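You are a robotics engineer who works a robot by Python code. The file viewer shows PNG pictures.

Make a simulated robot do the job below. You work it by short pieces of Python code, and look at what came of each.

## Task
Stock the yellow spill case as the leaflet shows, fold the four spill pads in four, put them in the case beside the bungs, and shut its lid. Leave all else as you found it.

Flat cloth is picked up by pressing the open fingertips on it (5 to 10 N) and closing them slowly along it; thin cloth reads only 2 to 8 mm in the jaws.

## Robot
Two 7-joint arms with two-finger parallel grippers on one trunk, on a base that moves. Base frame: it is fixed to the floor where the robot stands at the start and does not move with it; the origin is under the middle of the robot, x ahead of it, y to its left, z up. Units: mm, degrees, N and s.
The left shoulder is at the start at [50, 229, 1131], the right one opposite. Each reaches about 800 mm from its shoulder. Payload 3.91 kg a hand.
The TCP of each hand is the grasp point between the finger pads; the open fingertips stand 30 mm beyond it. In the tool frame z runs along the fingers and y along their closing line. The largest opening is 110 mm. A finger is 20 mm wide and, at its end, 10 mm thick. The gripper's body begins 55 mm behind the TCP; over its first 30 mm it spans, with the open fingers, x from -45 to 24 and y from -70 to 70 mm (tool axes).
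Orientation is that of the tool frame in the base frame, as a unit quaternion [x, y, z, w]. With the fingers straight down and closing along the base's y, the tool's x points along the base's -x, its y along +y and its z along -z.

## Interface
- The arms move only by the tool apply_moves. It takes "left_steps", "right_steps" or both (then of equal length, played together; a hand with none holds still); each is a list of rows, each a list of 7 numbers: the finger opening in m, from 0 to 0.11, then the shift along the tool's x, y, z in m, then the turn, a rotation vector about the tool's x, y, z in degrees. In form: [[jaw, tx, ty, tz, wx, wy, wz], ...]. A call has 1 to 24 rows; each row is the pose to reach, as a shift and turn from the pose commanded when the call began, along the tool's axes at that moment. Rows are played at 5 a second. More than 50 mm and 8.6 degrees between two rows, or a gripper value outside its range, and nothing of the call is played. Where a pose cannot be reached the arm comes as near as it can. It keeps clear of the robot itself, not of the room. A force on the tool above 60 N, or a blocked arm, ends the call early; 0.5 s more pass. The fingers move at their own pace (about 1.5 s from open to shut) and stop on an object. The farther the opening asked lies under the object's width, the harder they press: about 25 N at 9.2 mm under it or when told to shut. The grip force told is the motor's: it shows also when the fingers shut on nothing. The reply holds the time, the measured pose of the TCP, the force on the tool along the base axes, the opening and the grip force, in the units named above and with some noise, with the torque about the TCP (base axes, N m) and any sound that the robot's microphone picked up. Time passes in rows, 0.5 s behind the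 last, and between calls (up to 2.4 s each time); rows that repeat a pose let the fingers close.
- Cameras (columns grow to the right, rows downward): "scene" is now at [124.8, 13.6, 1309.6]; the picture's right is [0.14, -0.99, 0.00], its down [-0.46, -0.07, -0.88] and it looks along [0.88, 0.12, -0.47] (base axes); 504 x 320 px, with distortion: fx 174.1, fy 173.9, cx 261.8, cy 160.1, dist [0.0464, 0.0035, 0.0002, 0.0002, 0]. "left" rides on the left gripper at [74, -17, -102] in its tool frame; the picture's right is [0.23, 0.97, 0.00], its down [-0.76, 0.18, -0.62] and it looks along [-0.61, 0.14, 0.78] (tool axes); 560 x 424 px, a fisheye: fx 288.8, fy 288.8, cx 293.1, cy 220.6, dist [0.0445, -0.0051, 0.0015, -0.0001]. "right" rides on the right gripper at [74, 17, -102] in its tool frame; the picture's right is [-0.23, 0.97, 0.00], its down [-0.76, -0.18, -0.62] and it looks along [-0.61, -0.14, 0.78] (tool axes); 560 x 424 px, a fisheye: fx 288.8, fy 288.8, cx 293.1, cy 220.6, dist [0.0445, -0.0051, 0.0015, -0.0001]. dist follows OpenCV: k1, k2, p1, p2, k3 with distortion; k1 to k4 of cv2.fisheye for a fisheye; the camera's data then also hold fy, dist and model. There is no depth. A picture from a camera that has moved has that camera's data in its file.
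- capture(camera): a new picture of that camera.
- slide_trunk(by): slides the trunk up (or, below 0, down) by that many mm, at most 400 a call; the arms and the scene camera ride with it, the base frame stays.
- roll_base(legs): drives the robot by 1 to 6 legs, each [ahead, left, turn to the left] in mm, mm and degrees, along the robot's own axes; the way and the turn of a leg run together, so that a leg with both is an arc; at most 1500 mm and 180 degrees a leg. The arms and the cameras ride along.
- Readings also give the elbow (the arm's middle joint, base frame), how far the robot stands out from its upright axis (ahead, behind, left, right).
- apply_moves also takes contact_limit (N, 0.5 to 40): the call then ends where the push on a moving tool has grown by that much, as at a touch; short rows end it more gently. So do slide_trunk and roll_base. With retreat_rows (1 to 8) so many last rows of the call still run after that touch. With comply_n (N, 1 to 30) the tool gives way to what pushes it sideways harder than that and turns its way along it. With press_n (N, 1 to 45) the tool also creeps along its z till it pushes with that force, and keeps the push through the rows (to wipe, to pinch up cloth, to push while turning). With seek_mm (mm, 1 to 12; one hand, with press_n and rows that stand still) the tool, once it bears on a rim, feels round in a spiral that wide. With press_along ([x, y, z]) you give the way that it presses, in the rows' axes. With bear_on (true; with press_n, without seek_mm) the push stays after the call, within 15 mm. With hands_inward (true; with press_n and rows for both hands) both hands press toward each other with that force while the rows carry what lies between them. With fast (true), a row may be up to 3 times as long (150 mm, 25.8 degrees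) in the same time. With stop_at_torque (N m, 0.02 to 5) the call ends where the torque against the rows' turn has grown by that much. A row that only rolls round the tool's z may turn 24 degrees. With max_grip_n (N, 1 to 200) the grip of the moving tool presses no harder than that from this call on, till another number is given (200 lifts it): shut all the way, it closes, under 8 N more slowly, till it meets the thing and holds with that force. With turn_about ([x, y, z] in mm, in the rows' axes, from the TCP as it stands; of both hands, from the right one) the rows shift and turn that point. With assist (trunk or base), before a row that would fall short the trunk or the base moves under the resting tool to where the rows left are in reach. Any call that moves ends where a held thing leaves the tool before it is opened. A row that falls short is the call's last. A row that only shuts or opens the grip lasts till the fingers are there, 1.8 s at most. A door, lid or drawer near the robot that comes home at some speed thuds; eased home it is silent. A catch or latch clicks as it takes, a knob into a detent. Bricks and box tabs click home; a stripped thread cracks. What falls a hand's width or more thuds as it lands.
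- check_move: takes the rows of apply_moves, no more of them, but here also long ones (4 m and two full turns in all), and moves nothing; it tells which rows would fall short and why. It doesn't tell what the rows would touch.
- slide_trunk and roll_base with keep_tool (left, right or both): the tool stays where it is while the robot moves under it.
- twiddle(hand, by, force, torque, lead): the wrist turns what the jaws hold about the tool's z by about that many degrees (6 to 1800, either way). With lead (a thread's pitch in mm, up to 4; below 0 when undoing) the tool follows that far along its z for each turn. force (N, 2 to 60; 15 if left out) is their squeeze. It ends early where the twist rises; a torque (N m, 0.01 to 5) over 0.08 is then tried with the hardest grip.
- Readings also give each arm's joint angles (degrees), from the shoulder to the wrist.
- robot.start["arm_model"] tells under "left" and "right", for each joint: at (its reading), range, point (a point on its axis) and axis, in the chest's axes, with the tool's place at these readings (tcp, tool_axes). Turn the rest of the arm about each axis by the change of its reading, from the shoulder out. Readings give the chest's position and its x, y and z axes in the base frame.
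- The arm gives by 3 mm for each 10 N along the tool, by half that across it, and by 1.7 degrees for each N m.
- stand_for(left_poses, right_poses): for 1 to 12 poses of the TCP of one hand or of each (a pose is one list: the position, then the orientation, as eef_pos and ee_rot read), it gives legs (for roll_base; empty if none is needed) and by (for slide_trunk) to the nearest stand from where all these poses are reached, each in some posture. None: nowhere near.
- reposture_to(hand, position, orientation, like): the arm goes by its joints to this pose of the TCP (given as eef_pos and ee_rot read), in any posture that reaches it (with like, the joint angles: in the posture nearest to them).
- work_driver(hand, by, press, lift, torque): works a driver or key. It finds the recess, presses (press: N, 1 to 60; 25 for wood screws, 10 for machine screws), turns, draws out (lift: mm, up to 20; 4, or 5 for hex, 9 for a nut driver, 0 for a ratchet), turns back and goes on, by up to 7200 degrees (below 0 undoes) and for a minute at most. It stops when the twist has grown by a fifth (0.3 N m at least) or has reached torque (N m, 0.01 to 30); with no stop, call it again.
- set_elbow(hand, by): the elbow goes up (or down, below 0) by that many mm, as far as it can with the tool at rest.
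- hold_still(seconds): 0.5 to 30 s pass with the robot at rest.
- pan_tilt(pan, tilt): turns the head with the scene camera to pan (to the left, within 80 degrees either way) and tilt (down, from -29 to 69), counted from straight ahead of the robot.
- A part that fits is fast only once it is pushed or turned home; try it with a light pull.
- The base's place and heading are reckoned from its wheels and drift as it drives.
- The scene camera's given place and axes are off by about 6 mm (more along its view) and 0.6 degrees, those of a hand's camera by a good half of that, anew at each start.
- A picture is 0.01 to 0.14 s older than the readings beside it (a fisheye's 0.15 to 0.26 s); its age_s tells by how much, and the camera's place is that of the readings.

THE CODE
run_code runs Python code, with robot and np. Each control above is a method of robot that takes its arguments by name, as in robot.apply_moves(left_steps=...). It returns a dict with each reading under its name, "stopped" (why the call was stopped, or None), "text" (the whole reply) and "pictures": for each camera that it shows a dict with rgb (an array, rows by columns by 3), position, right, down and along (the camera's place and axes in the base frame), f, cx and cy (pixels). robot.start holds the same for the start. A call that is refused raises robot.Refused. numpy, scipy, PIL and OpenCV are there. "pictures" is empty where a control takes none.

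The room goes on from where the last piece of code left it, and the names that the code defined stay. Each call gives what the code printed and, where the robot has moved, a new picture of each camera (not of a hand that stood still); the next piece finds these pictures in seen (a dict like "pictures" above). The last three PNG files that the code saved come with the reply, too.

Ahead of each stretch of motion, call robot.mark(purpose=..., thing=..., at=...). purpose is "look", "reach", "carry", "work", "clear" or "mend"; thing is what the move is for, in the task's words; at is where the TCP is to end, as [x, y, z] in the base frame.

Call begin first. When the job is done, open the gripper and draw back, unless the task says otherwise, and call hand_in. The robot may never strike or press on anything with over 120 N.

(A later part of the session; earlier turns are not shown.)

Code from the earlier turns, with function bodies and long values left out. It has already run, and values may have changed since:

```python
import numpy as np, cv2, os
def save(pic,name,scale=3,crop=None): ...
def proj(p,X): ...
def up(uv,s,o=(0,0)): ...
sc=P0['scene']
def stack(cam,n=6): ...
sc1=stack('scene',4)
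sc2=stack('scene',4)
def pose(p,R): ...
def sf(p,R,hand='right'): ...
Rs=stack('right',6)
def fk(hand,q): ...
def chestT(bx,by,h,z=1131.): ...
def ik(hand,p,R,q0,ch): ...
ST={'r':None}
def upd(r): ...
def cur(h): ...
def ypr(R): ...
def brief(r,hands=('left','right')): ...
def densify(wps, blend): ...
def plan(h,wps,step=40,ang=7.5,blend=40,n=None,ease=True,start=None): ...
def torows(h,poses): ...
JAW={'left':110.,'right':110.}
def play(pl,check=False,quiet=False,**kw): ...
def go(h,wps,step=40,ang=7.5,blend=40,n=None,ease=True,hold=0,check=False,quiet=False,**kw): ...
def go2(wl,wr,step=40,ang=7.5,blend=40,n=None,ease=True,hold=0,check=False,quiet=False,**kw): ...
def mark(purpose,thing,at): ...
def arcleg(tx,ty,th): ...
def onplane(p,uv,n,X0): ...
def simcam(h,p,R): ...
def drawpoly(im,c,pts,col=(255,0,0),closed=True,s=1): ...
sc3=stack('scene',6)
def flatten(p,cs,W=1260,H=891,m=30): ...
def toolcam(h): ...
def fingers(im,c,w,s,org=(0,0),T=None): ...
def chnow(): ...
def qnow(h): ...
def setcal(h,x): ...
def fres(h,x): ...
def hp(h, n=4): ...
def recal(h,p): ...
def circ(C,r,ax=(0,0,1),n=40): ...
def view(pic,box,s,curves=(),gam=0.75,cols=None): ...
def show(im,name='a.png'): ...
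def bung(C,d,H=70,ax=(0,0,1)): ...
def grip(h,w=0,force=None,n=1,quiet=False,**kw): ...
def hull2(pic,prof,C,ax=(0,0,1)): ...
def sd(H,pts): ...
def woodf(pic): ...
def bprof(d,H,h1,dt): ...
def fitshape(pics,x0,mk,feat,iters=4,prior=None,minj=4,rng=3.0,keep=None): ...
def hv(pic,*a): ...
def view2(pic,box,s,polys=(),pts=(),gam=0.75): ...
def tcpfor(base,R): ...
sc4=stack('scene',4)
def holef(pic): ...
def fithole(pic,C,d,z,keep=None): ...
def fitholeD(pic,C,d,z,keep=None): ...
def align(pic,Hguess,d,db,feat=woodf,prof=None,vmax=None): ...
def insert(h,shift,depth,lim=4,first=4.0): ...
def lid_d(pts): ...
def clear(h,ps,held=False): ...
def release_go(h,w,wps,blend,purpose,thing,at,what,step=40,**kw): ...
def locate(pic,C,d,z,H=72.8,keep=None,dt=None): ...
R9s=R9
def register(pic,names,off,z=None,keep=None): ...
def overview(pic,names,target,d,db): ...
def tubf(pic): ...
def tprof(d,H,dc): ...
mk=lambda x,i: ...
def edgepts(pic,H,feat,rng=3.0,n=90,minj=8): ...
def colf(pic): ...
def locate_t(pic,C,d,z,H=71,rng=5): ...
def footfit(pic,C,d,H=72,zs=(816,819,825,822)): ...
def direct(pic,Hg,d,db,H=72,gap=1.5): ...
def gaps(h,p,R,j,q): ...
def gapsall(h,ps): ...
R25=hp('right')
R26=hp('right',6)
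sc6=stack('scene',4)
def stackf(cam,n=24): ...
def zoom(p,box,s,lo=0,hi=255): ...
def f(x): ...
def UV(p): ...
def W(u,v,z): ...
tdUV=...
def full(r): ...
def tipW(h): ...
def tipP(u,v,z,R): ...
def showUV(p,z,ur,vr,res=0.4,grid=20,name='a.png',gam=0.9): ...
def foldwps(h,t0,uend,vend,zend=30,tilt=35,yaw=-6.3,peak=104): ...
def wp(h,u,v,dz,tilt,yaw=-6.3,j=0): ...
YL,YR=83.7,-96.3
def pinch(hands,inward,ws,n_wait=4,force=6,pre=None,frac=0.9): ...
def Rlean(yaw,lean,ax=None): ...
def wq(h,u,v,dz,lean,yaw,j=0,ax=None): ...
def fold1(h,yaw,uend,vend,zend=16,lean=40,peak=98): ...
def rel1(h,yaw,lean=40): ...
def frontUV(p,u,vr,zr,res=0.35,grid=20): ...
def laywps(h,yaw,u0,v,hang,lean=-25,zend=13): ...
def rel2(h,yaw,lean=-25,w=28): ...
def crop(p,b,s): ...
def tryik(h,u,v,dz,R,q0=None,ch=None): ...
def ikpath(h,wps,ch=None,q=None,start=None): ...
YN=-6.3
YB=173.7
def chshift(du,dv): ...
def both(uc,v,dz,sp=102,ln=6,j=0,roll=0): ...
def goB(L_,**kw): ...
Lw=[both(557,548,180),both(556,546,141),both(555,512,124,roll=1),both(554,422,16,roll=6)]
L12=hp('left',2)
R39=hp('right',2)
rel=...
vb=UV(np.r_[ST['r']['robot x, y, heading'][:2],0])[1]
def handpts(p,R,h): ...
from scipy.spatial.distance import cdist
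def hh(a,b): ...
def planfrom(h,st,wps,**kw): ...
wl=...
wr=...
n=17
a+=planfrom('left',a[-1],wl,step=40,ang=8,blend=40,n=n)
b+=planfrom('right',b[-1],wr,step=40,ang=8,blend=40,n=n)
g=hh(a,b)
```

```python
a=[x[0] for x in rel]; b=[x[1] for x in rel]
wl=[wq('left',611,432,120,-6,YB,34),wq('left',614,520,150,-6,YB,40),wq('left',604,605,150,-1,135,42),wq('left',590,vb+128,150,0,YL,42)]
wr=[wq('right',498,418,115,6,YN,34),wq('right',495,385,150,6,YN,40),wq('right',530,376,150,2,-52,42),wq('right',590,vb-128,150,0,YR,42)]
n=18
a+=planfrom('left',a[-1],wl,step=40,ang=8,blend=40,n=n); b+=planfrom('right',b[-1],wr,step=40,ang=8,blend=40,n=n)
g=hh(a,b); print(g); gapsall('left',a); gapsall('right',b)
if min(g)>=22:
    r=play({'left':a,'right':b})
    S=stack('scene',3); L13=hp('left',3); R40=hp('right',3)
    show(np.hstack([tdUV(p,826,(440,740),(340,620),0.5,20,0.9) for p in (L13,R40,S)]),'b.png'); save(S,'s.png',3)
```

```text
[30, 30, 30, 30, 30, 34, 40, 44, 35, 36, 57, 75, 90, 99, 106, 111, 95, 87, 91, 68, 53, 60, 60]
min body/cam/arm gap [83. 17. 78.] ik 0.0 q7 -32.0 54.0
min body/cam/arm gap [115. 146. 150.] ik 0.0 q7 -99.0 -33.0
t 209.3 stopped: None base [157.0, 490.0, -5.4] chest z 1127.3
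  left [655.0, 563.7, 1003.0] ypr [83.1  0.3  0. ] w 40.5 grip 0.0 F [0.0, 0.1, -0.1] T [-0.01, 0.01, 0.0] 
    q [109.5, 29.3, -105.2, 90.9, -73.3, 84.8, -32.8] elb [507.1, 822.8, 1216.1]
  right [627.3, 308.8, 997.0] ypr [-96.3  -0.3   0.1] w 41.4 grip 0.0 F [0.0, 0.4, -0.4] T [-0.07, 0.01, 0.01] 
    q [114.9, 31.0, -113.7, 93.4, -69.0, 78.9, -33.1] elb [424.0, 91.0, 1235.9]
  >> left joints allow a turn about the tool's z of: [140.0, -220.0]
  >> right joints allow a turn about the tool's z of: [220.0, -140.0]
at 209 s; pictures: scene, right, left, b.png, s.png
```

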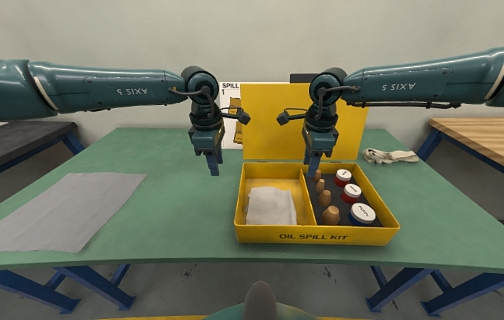

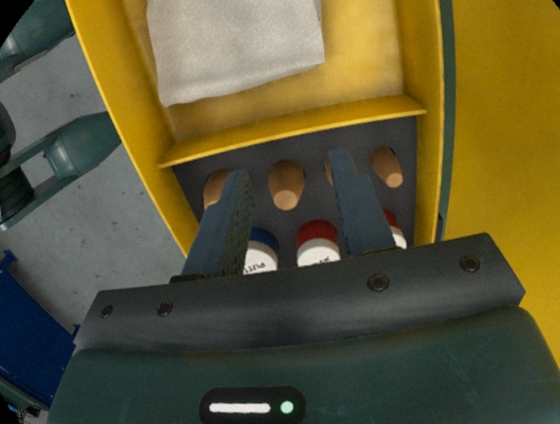

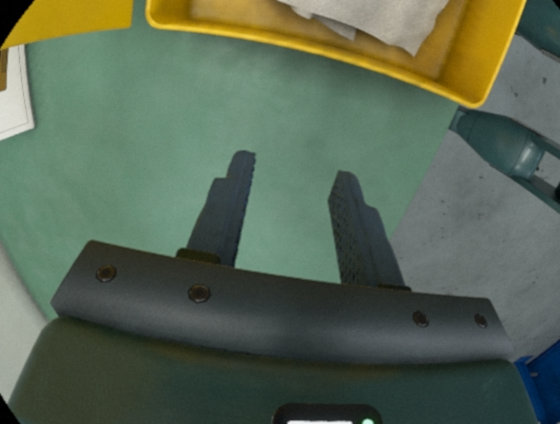

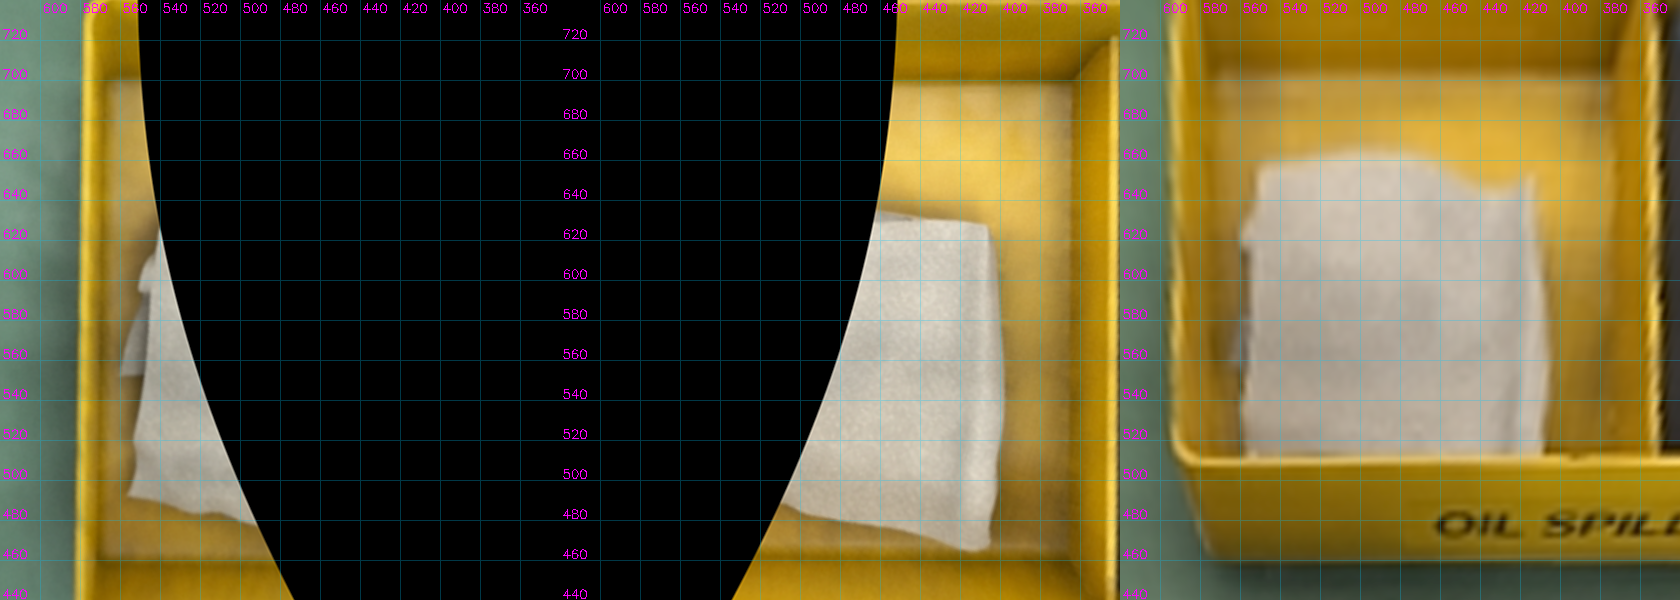

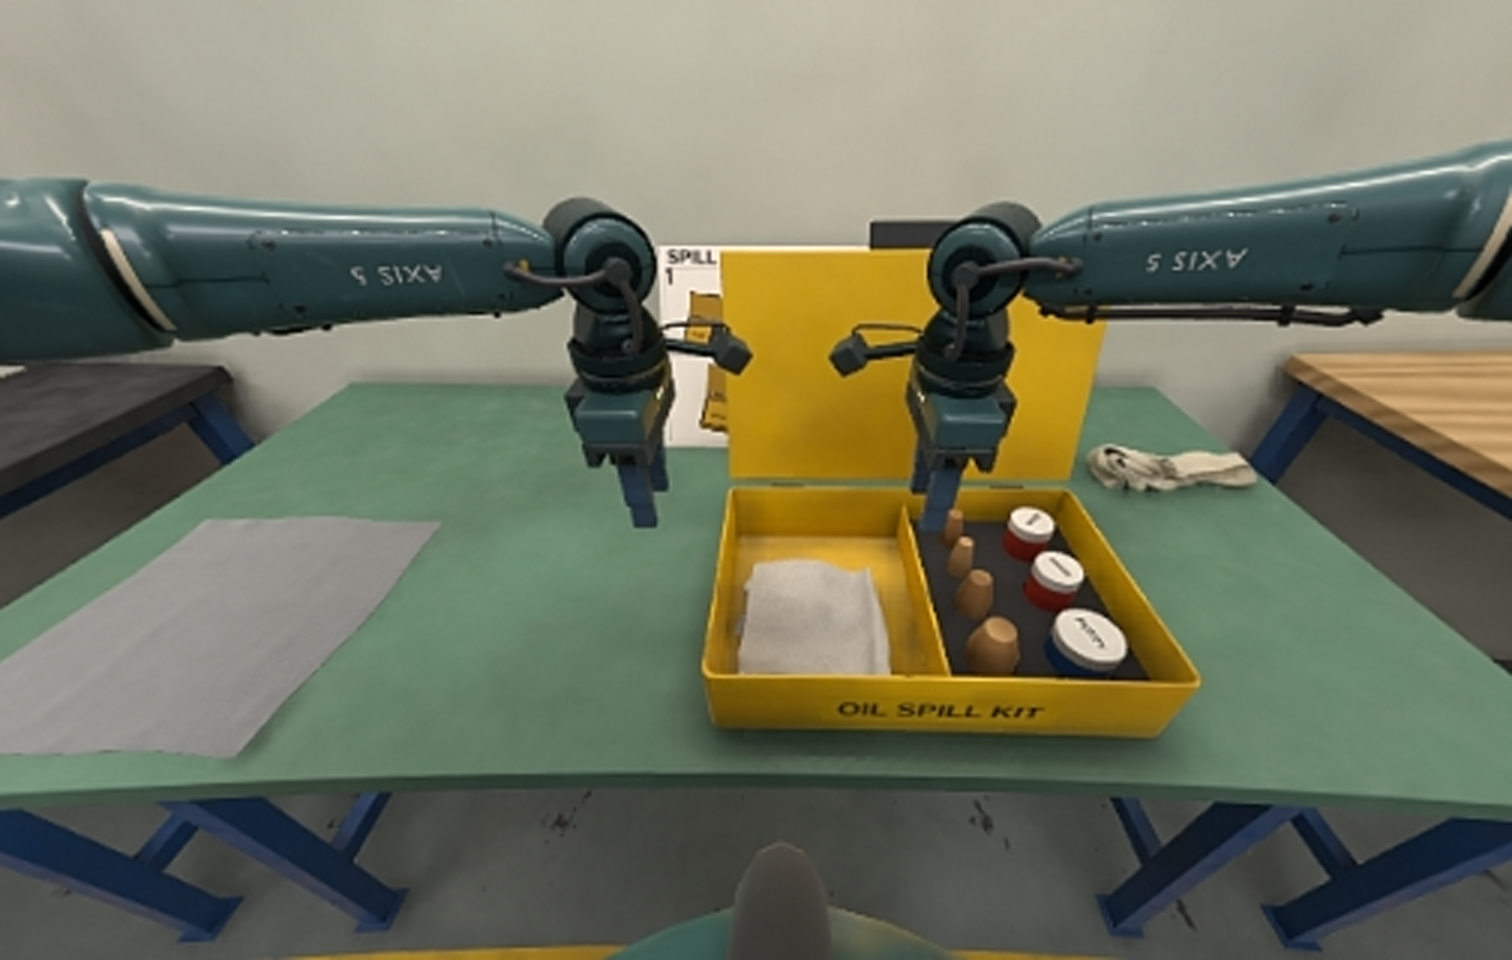

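```python
mark('reach','grey spill pad',W(590,1102,1000))
bx,by,hd=ST['r']['robot x, y, heading']; t=W(103,1100,0)
r=upd(robot.roll_base(legs=[arcleg(t[0],t[1],-6.0)])); brief(r,('left','right'))
print(tipW('left'),tipW('right'))
S=stack('scene',6); L14=hp('left',4); R41=hp('right',4)
save(S,'s.png',3)
show(np.hstack([tdUV(p,819,(410,770),(920,1290),0.65,20,0.9) for p in (L14,R41,S)]),'a.png')
```

```text
t 215.1 stopped: None base [221.6, 1093.6, -6.0] chest z 1127.2
  left [721.0, 1163.6, 1002.8] ypr [82.8  0.3  0.2] w 40.5 grip 0.1 F [-0.1, 0.4, -0.4] T [-0.04, 0.0, 0.0] 
    q [109.4, 29.2, -105.2, 90.8, -73.2, 84.8, -32.7] elb [575.0, 1425.1, 1214.9]
  right [690.3, 909.3, 997.2] ypr [-96.8  -0.3   0.2] w 41.4 grip 0.1 F [0.1, 0.4, -0.3] T [-0.05, 0.03, 0.01] 
    q [114.9, 31.0, -113.7, 93.5, -69.1, 78.9, -33.1] elb [485.0, 694.1, 1236.1]
[ 591.  1234.8  972.8] [588.2 978.7 967.2]
at 215 s; pictures: scene, right, left, s.png, a.png
```

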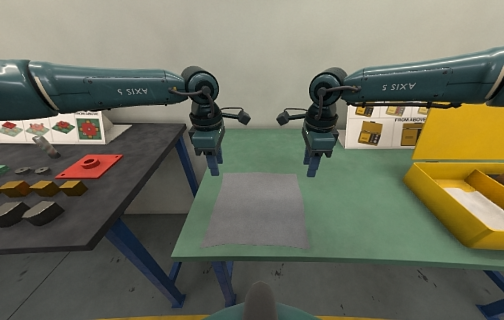

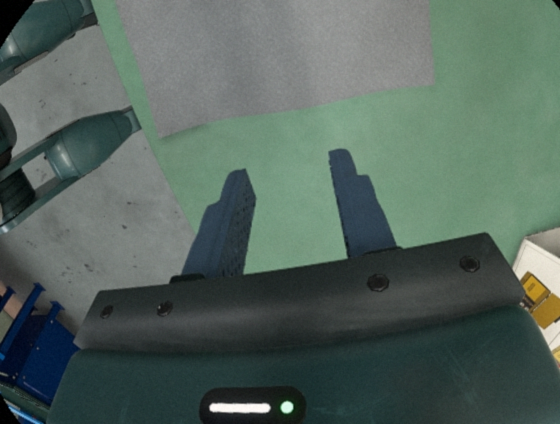

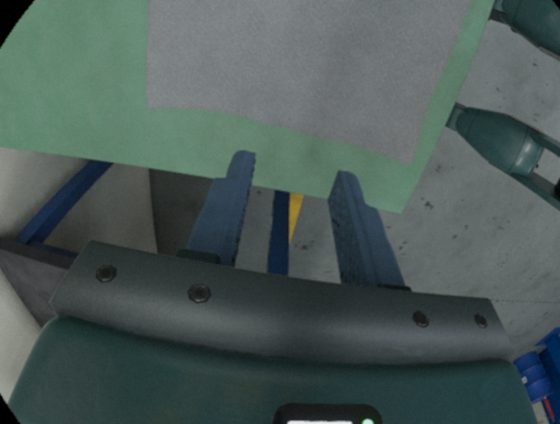

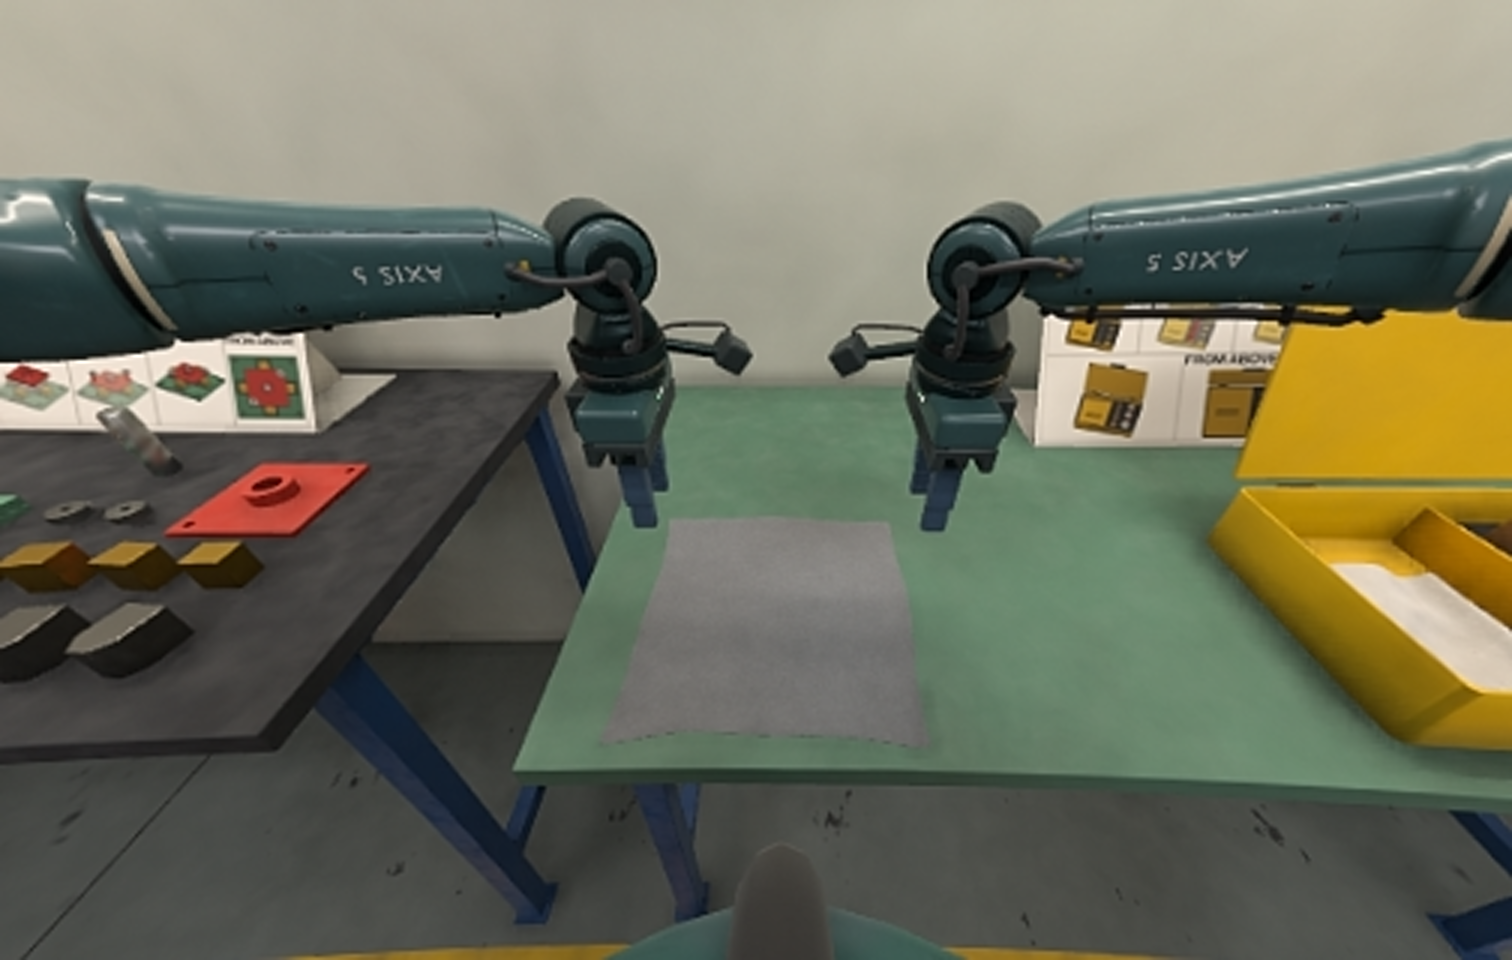

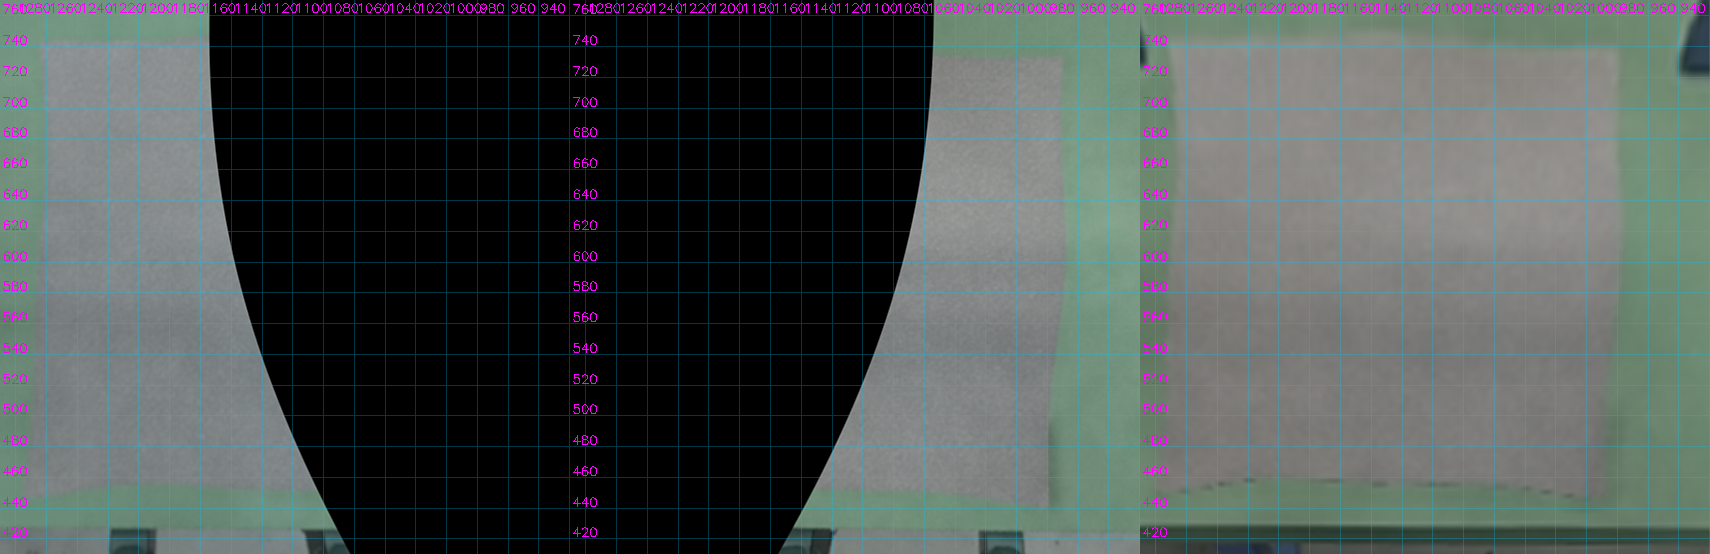

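```python
P=np.array([840,-150,835.])
ims=[]
for nm in ['R9s','R13','R14','R22','R23','R16','R17','R25','R1c','Rs']:
    p=globals()[nm]; uv=proj(p,P); print(nm,np.round(uv),round(np.linalg.norm(P-p['position'])))
show(np.vstack([np.hstack([globals()[n]['rgb'] for n in ('R9s','R13','R14')]),np.hstack([globals()[n]['rgb'] for n in ('R22','R23','R17')])]),'a.png')
```

```text
R9s [408.  40.] 233
R13 [ 329. -187.] 212
R14 [ 360. -260.] 164
R22 [189. -29.] 215
R23 [142. -53.] 160
R16 [402. 296.] 356
R17 [414. 341.] 330
R25 [62. 53.] 236
R1c [144. -68.] 302
Rs [400. 276.] 584
at 215 s; pictures: a.png
```

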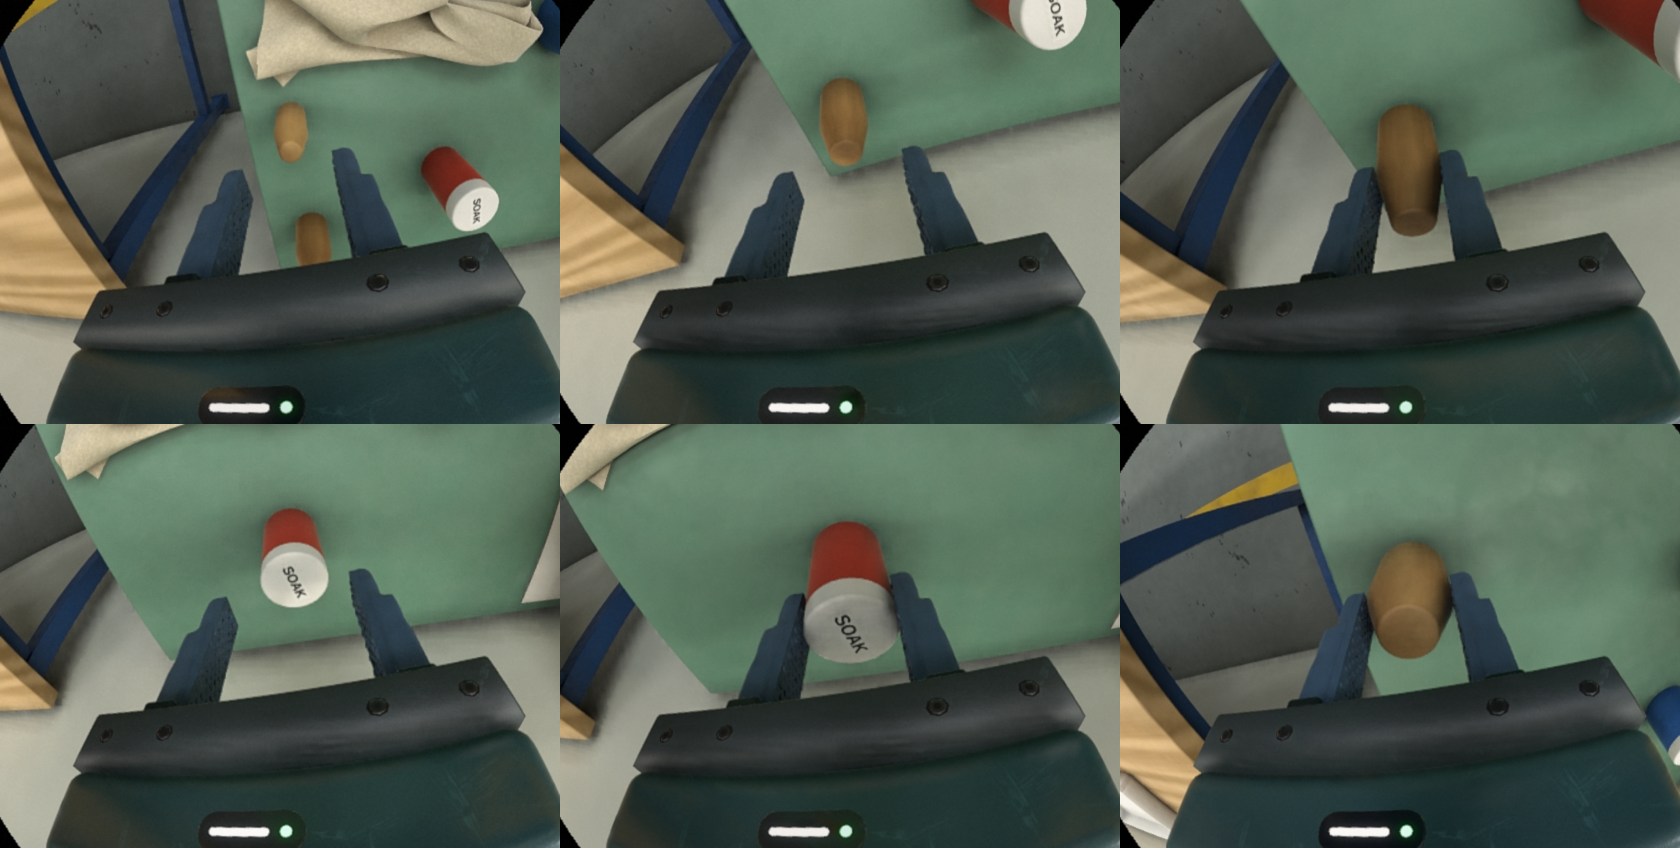

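```python
show(zoom(R9s,(230,0,560,110),4.5),'a.png')
ims=[]
for p in (sc3,sc4,sc6,sc1,sc2,sc):
    uv=proj(p,P); x,y=int(uv[0]),int(uv[1]); b=(max(x-50,0),y-25,max(x-50,0)+100,y+25)
    z=zoom(p,b,7); 
    if z.shape[1]<700: z=np.pad(z,((0,0),(0,700-z.shape[1]),(0,0)))
    ims.append(z)
show(np.vstack([np.hstack(ims[i:i+2]) for i in (0,2,4)]),'b.png')
show(np.hstack([R25['rgb'],R26['rgb'],Rs['rgb']]),'c.png')
```

```text
at 215 s; pictures: a.png, b.png, c.png
```

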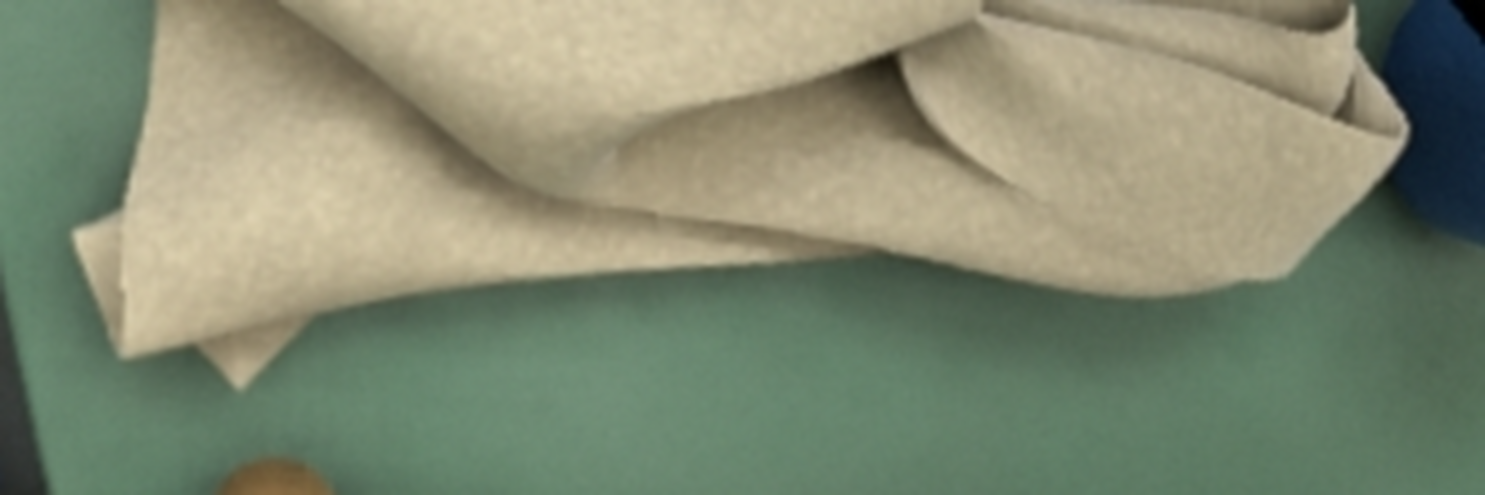

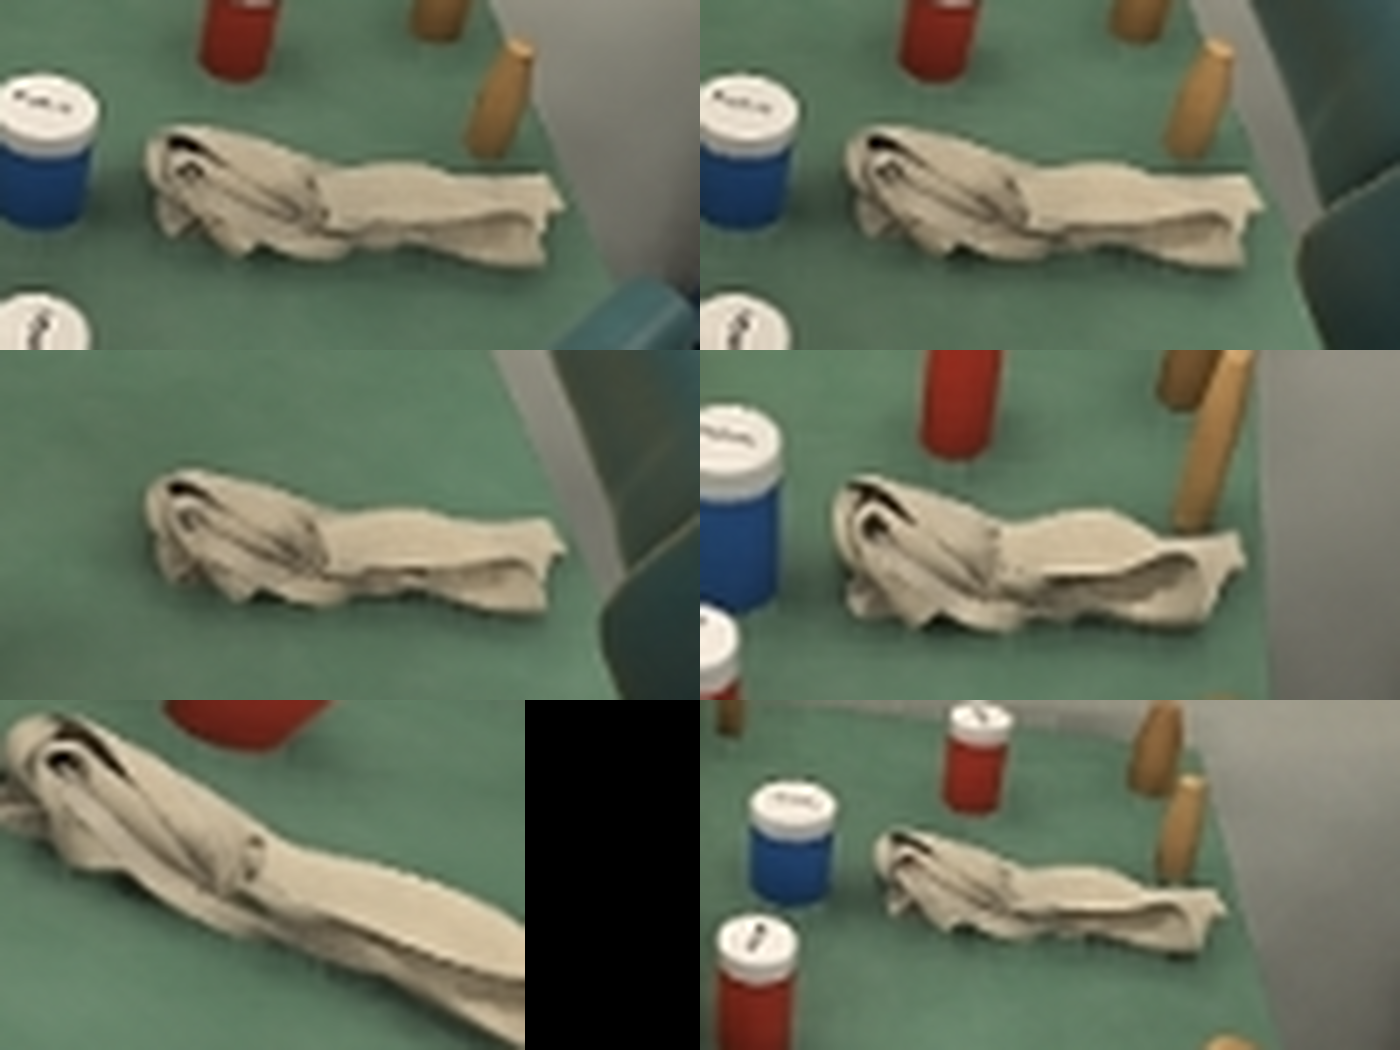

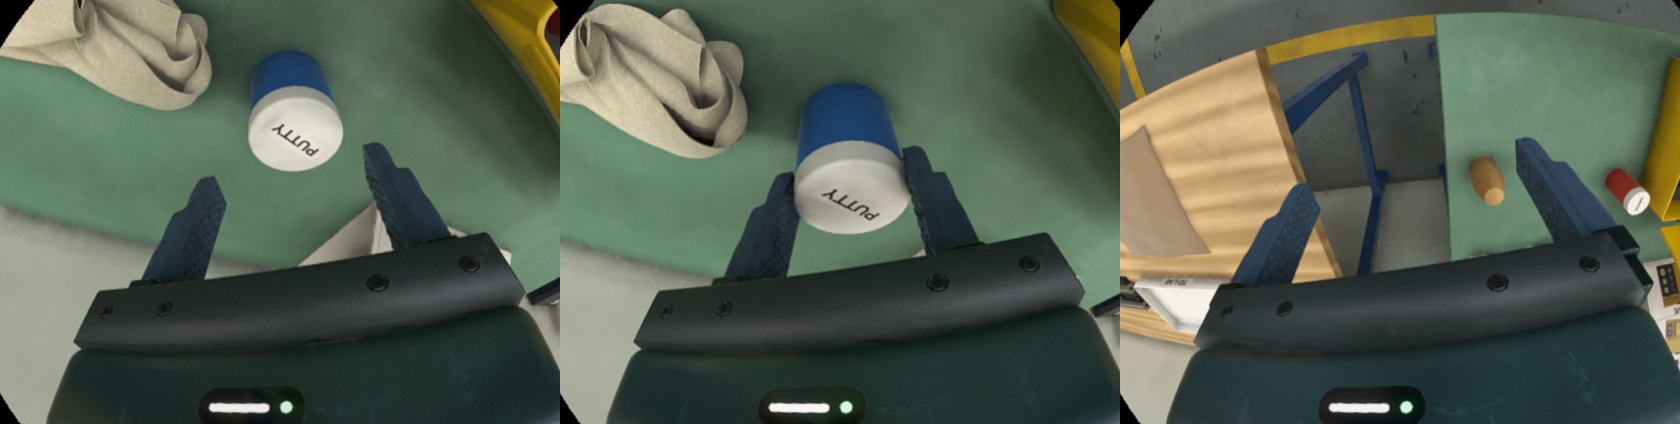

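```python
def enh(im,lo=60,hi=190): return np.clip((im.astype(float)-lo)/(hi-lo)*255,0,255).astype(np.uint8)
show(np.hstack([enh(tdUV(L14,819,(420,760),(1150,1300),0.35,20,1.0)),enh(tdUV(R41,819,(420,760),(940,1090),0.35,20,1.0)),enh(tdUV(S,819,(420,760),(960,1290),0.35,20,1.0))[:, ::1]]),'a.png')
```

```text
at 215 s; pictures: a.png
```

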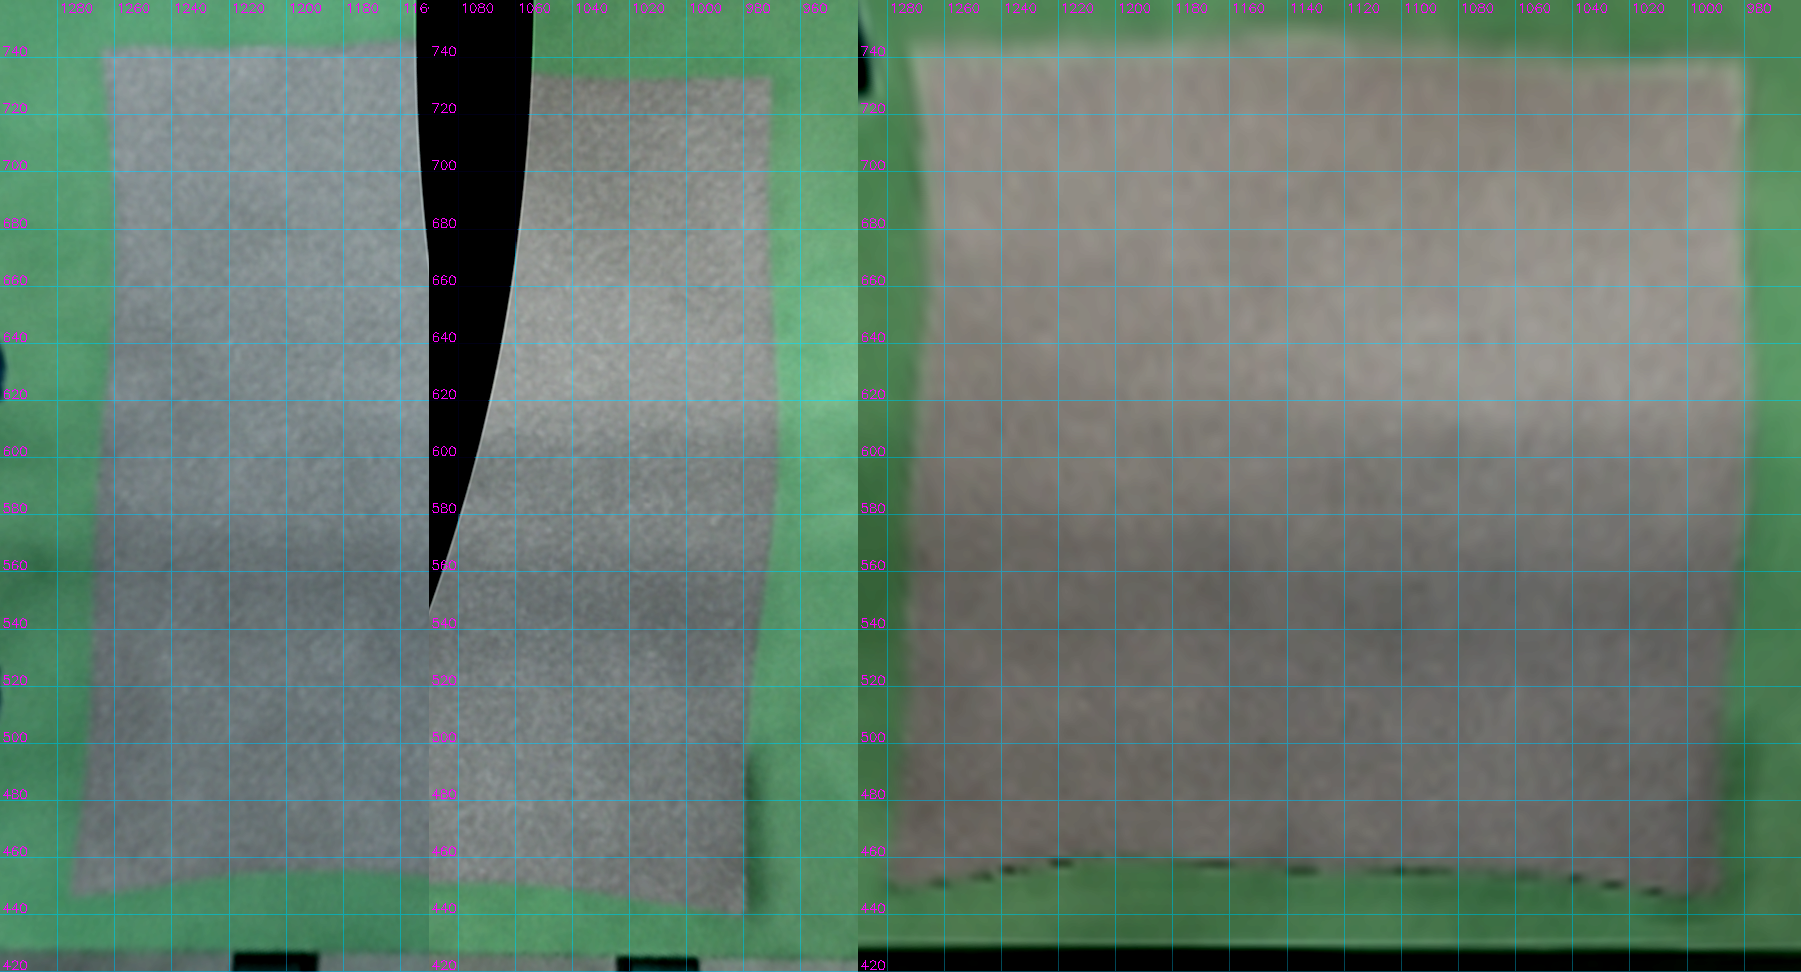

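```python
mark('reach','grey spill pad',W(592,1116,850))
r=go2([wq('left',596,1247,40,0,YL+1.5,42),wq('left',596,1247,5,0,YL+1.5,42)],[wq('right',588,986,40,0,YR+1.5,42),wq('right',588,986,5,0,YR+1.5,42)],step=35,quiet=True)
print(tipW('left'),tipW('right'))
mark('work','grey spill pad',W(592,1116,848))
r=pinch(['left','right'],{'left':[0,0,0],'right':[0,0,0]},[38,34,30,26,22,18,14,11,8,0,0],n_wait=3,force=7)
print(tipW('left'),tipW('right'))
save(hp('left',2),'l.png',2); save(hp('right',2),'r.png',2)
```

```text
[ 595.9 1247.2  826.2] [587.7 986.6 821.9]
t 226.0 stopped: None base [221.7, 1093.7, -6.0] chest z 1127.3
  left [727.3, 1175.0, 851.2] ypr [85.2 -0.1 -0.2] w 2.2 grip 24.8 F [-0.8, 0.1, 6.8] T [-0.02, 0.02, 0.01] 
    q [94.2, 29.0, -111.8, 89.3, -86.1, 70.1, -29.9] elb [588.9, 1423.0, 1139.8]
  right [690.5, 917.9, 847.3] ypr [-94.9  -0.2   0.3] w 2.6 grip 12.9 F [0.0, 0.0, 6.9] T [-0.09, 0.09, 0.03] 
    q [99.8, 26.9, -120.6, 91.4, -81.1, 63.8, -30.8] elb [516.0, 710.1, 1166.0]
  >> left joints allow a turn about the tool's z of: [140.0, -200.0]
  >> right joints allow a turn about the tool's z of: [210.0, -140.0]
[ 596.3 1246.6  821.2] [587.5 987.2 817.3]
at 226 s; pictures: scene, right, left, l.png, r.png
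```

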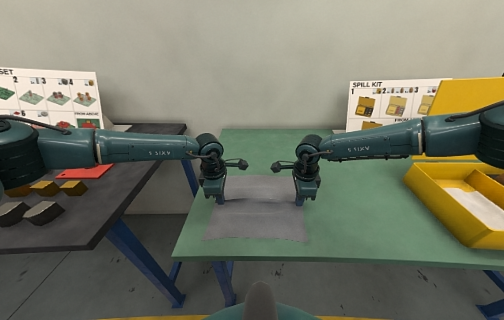

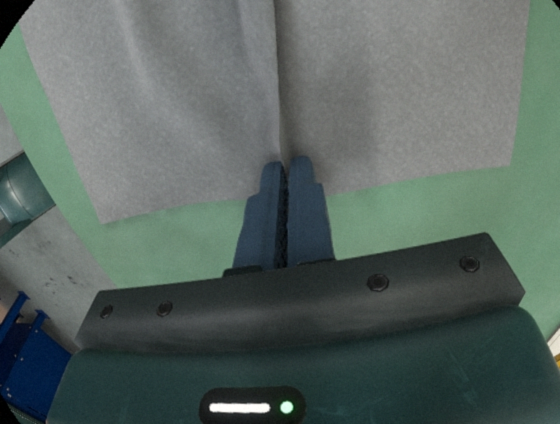

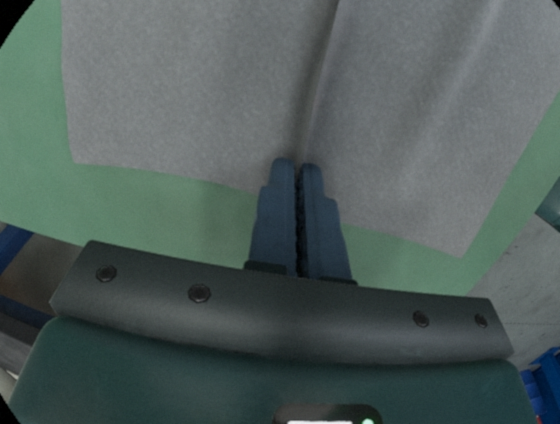

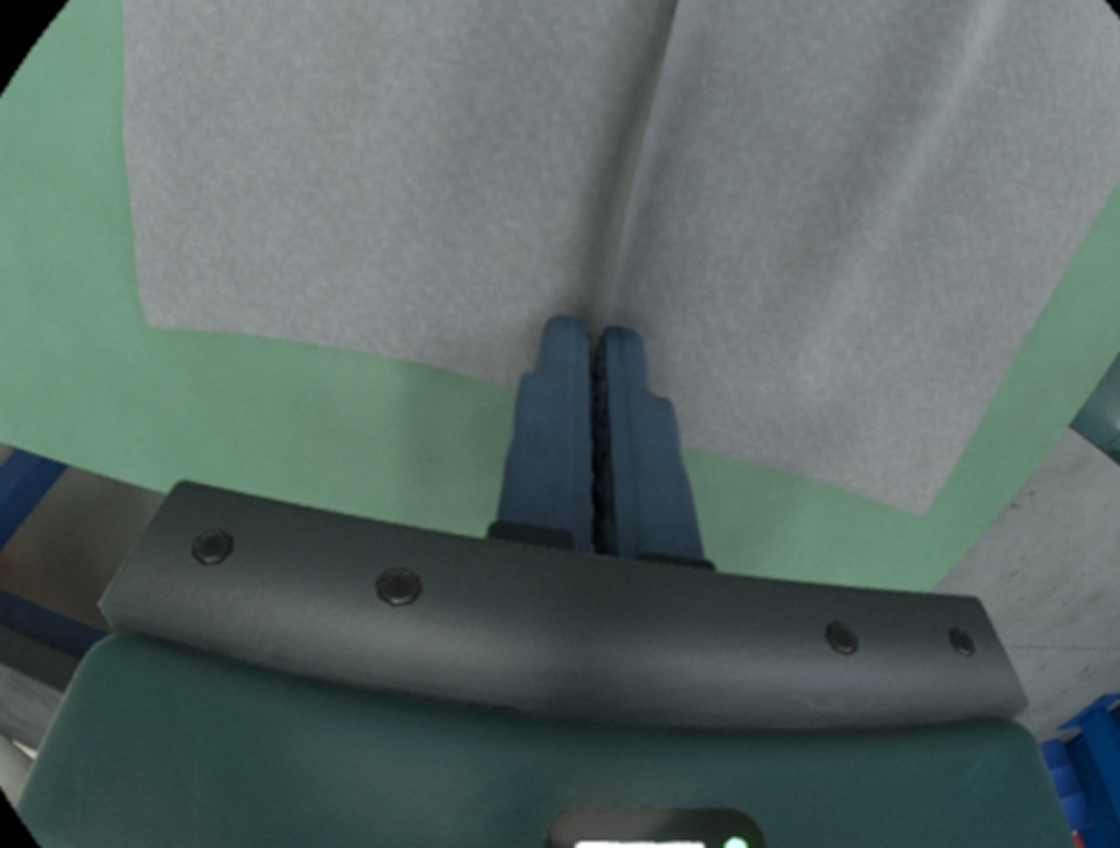

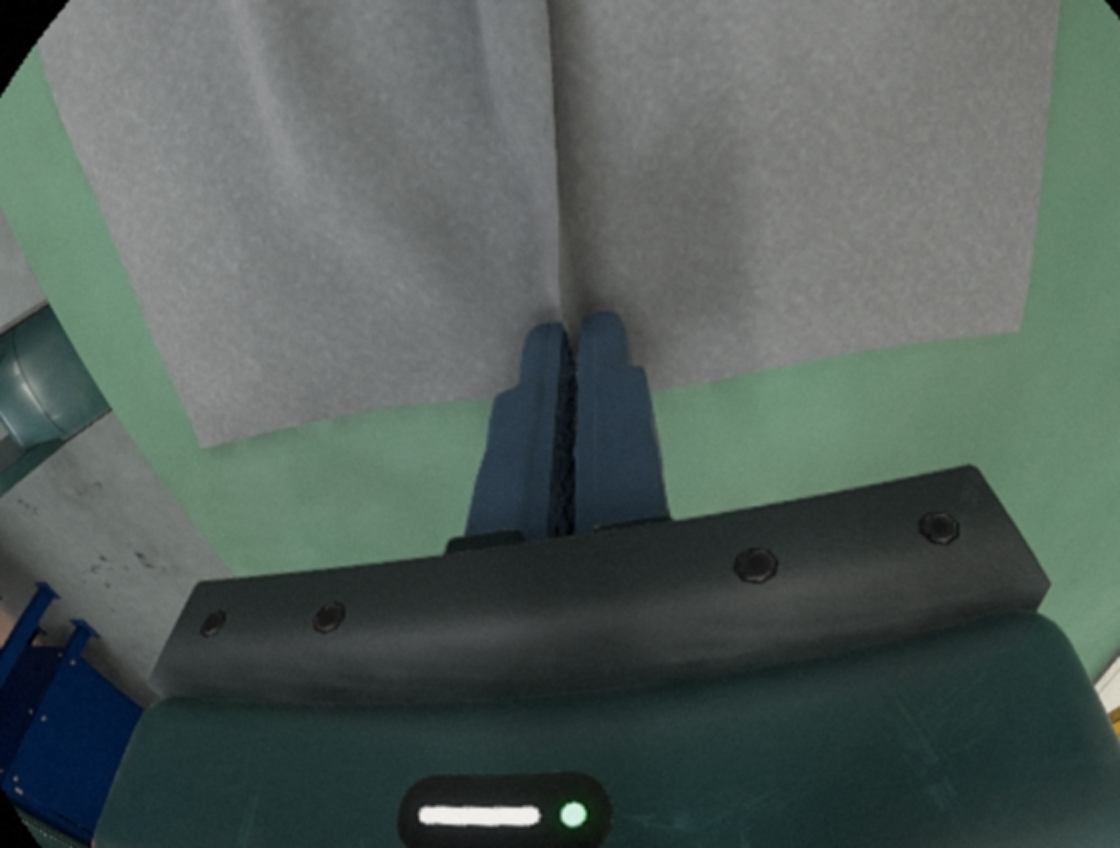

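```python
mark('work','grey spill pad',W(650,1112,1015))
r=go2([wq('left',598,1247,70,0,YL+1),wq('left',615,1245,145,0,YL),wq('left',648,1243,165,0,YL)],[wq('right',591,985,70,0,YR+1),wq('right',613,983,145,0,YR),wq('right',648,981,165,0,YR)],step=24)
S=stack('scene',2); save(S,'s.png',3)
```

```text
t 228.2 stopped: None base [221.6, 1093.7, -6.0] chest z 1127.8
  left [779.0, 1165.6, 1013.4] ypr [83.7  0.1  0.4] w 2.2 grip 24.8 F [-0.2, -1.1, -0.1] T [-0.06, 0.02, 0.0] 
    q [106.0, 23.8, -102.3, 73.3, -74.1, 89.1, -42.6] elb [586.9, 1395.8, 1204.1]
  right [751.4, 905.6, 1007.8] ypr [-96.    0.1  -0.2] w 2.6 grip 12.1 F [0.3, 1.6, -0.8] T [0.0, 0.04, 0.01] 
    q [111.0, 23.5, -111.7, 74.3, -67.7, 83.6, -44.2] elb [511.0, 729.1, 1225.0]
  >> left joints allow a turn about the tool's z of: [130.0, -230.0]
  >> right joints allow a turn about the tool's z of: [230.0, -130.0]
at 229 s; pictures: scene, right, left, s.png
```

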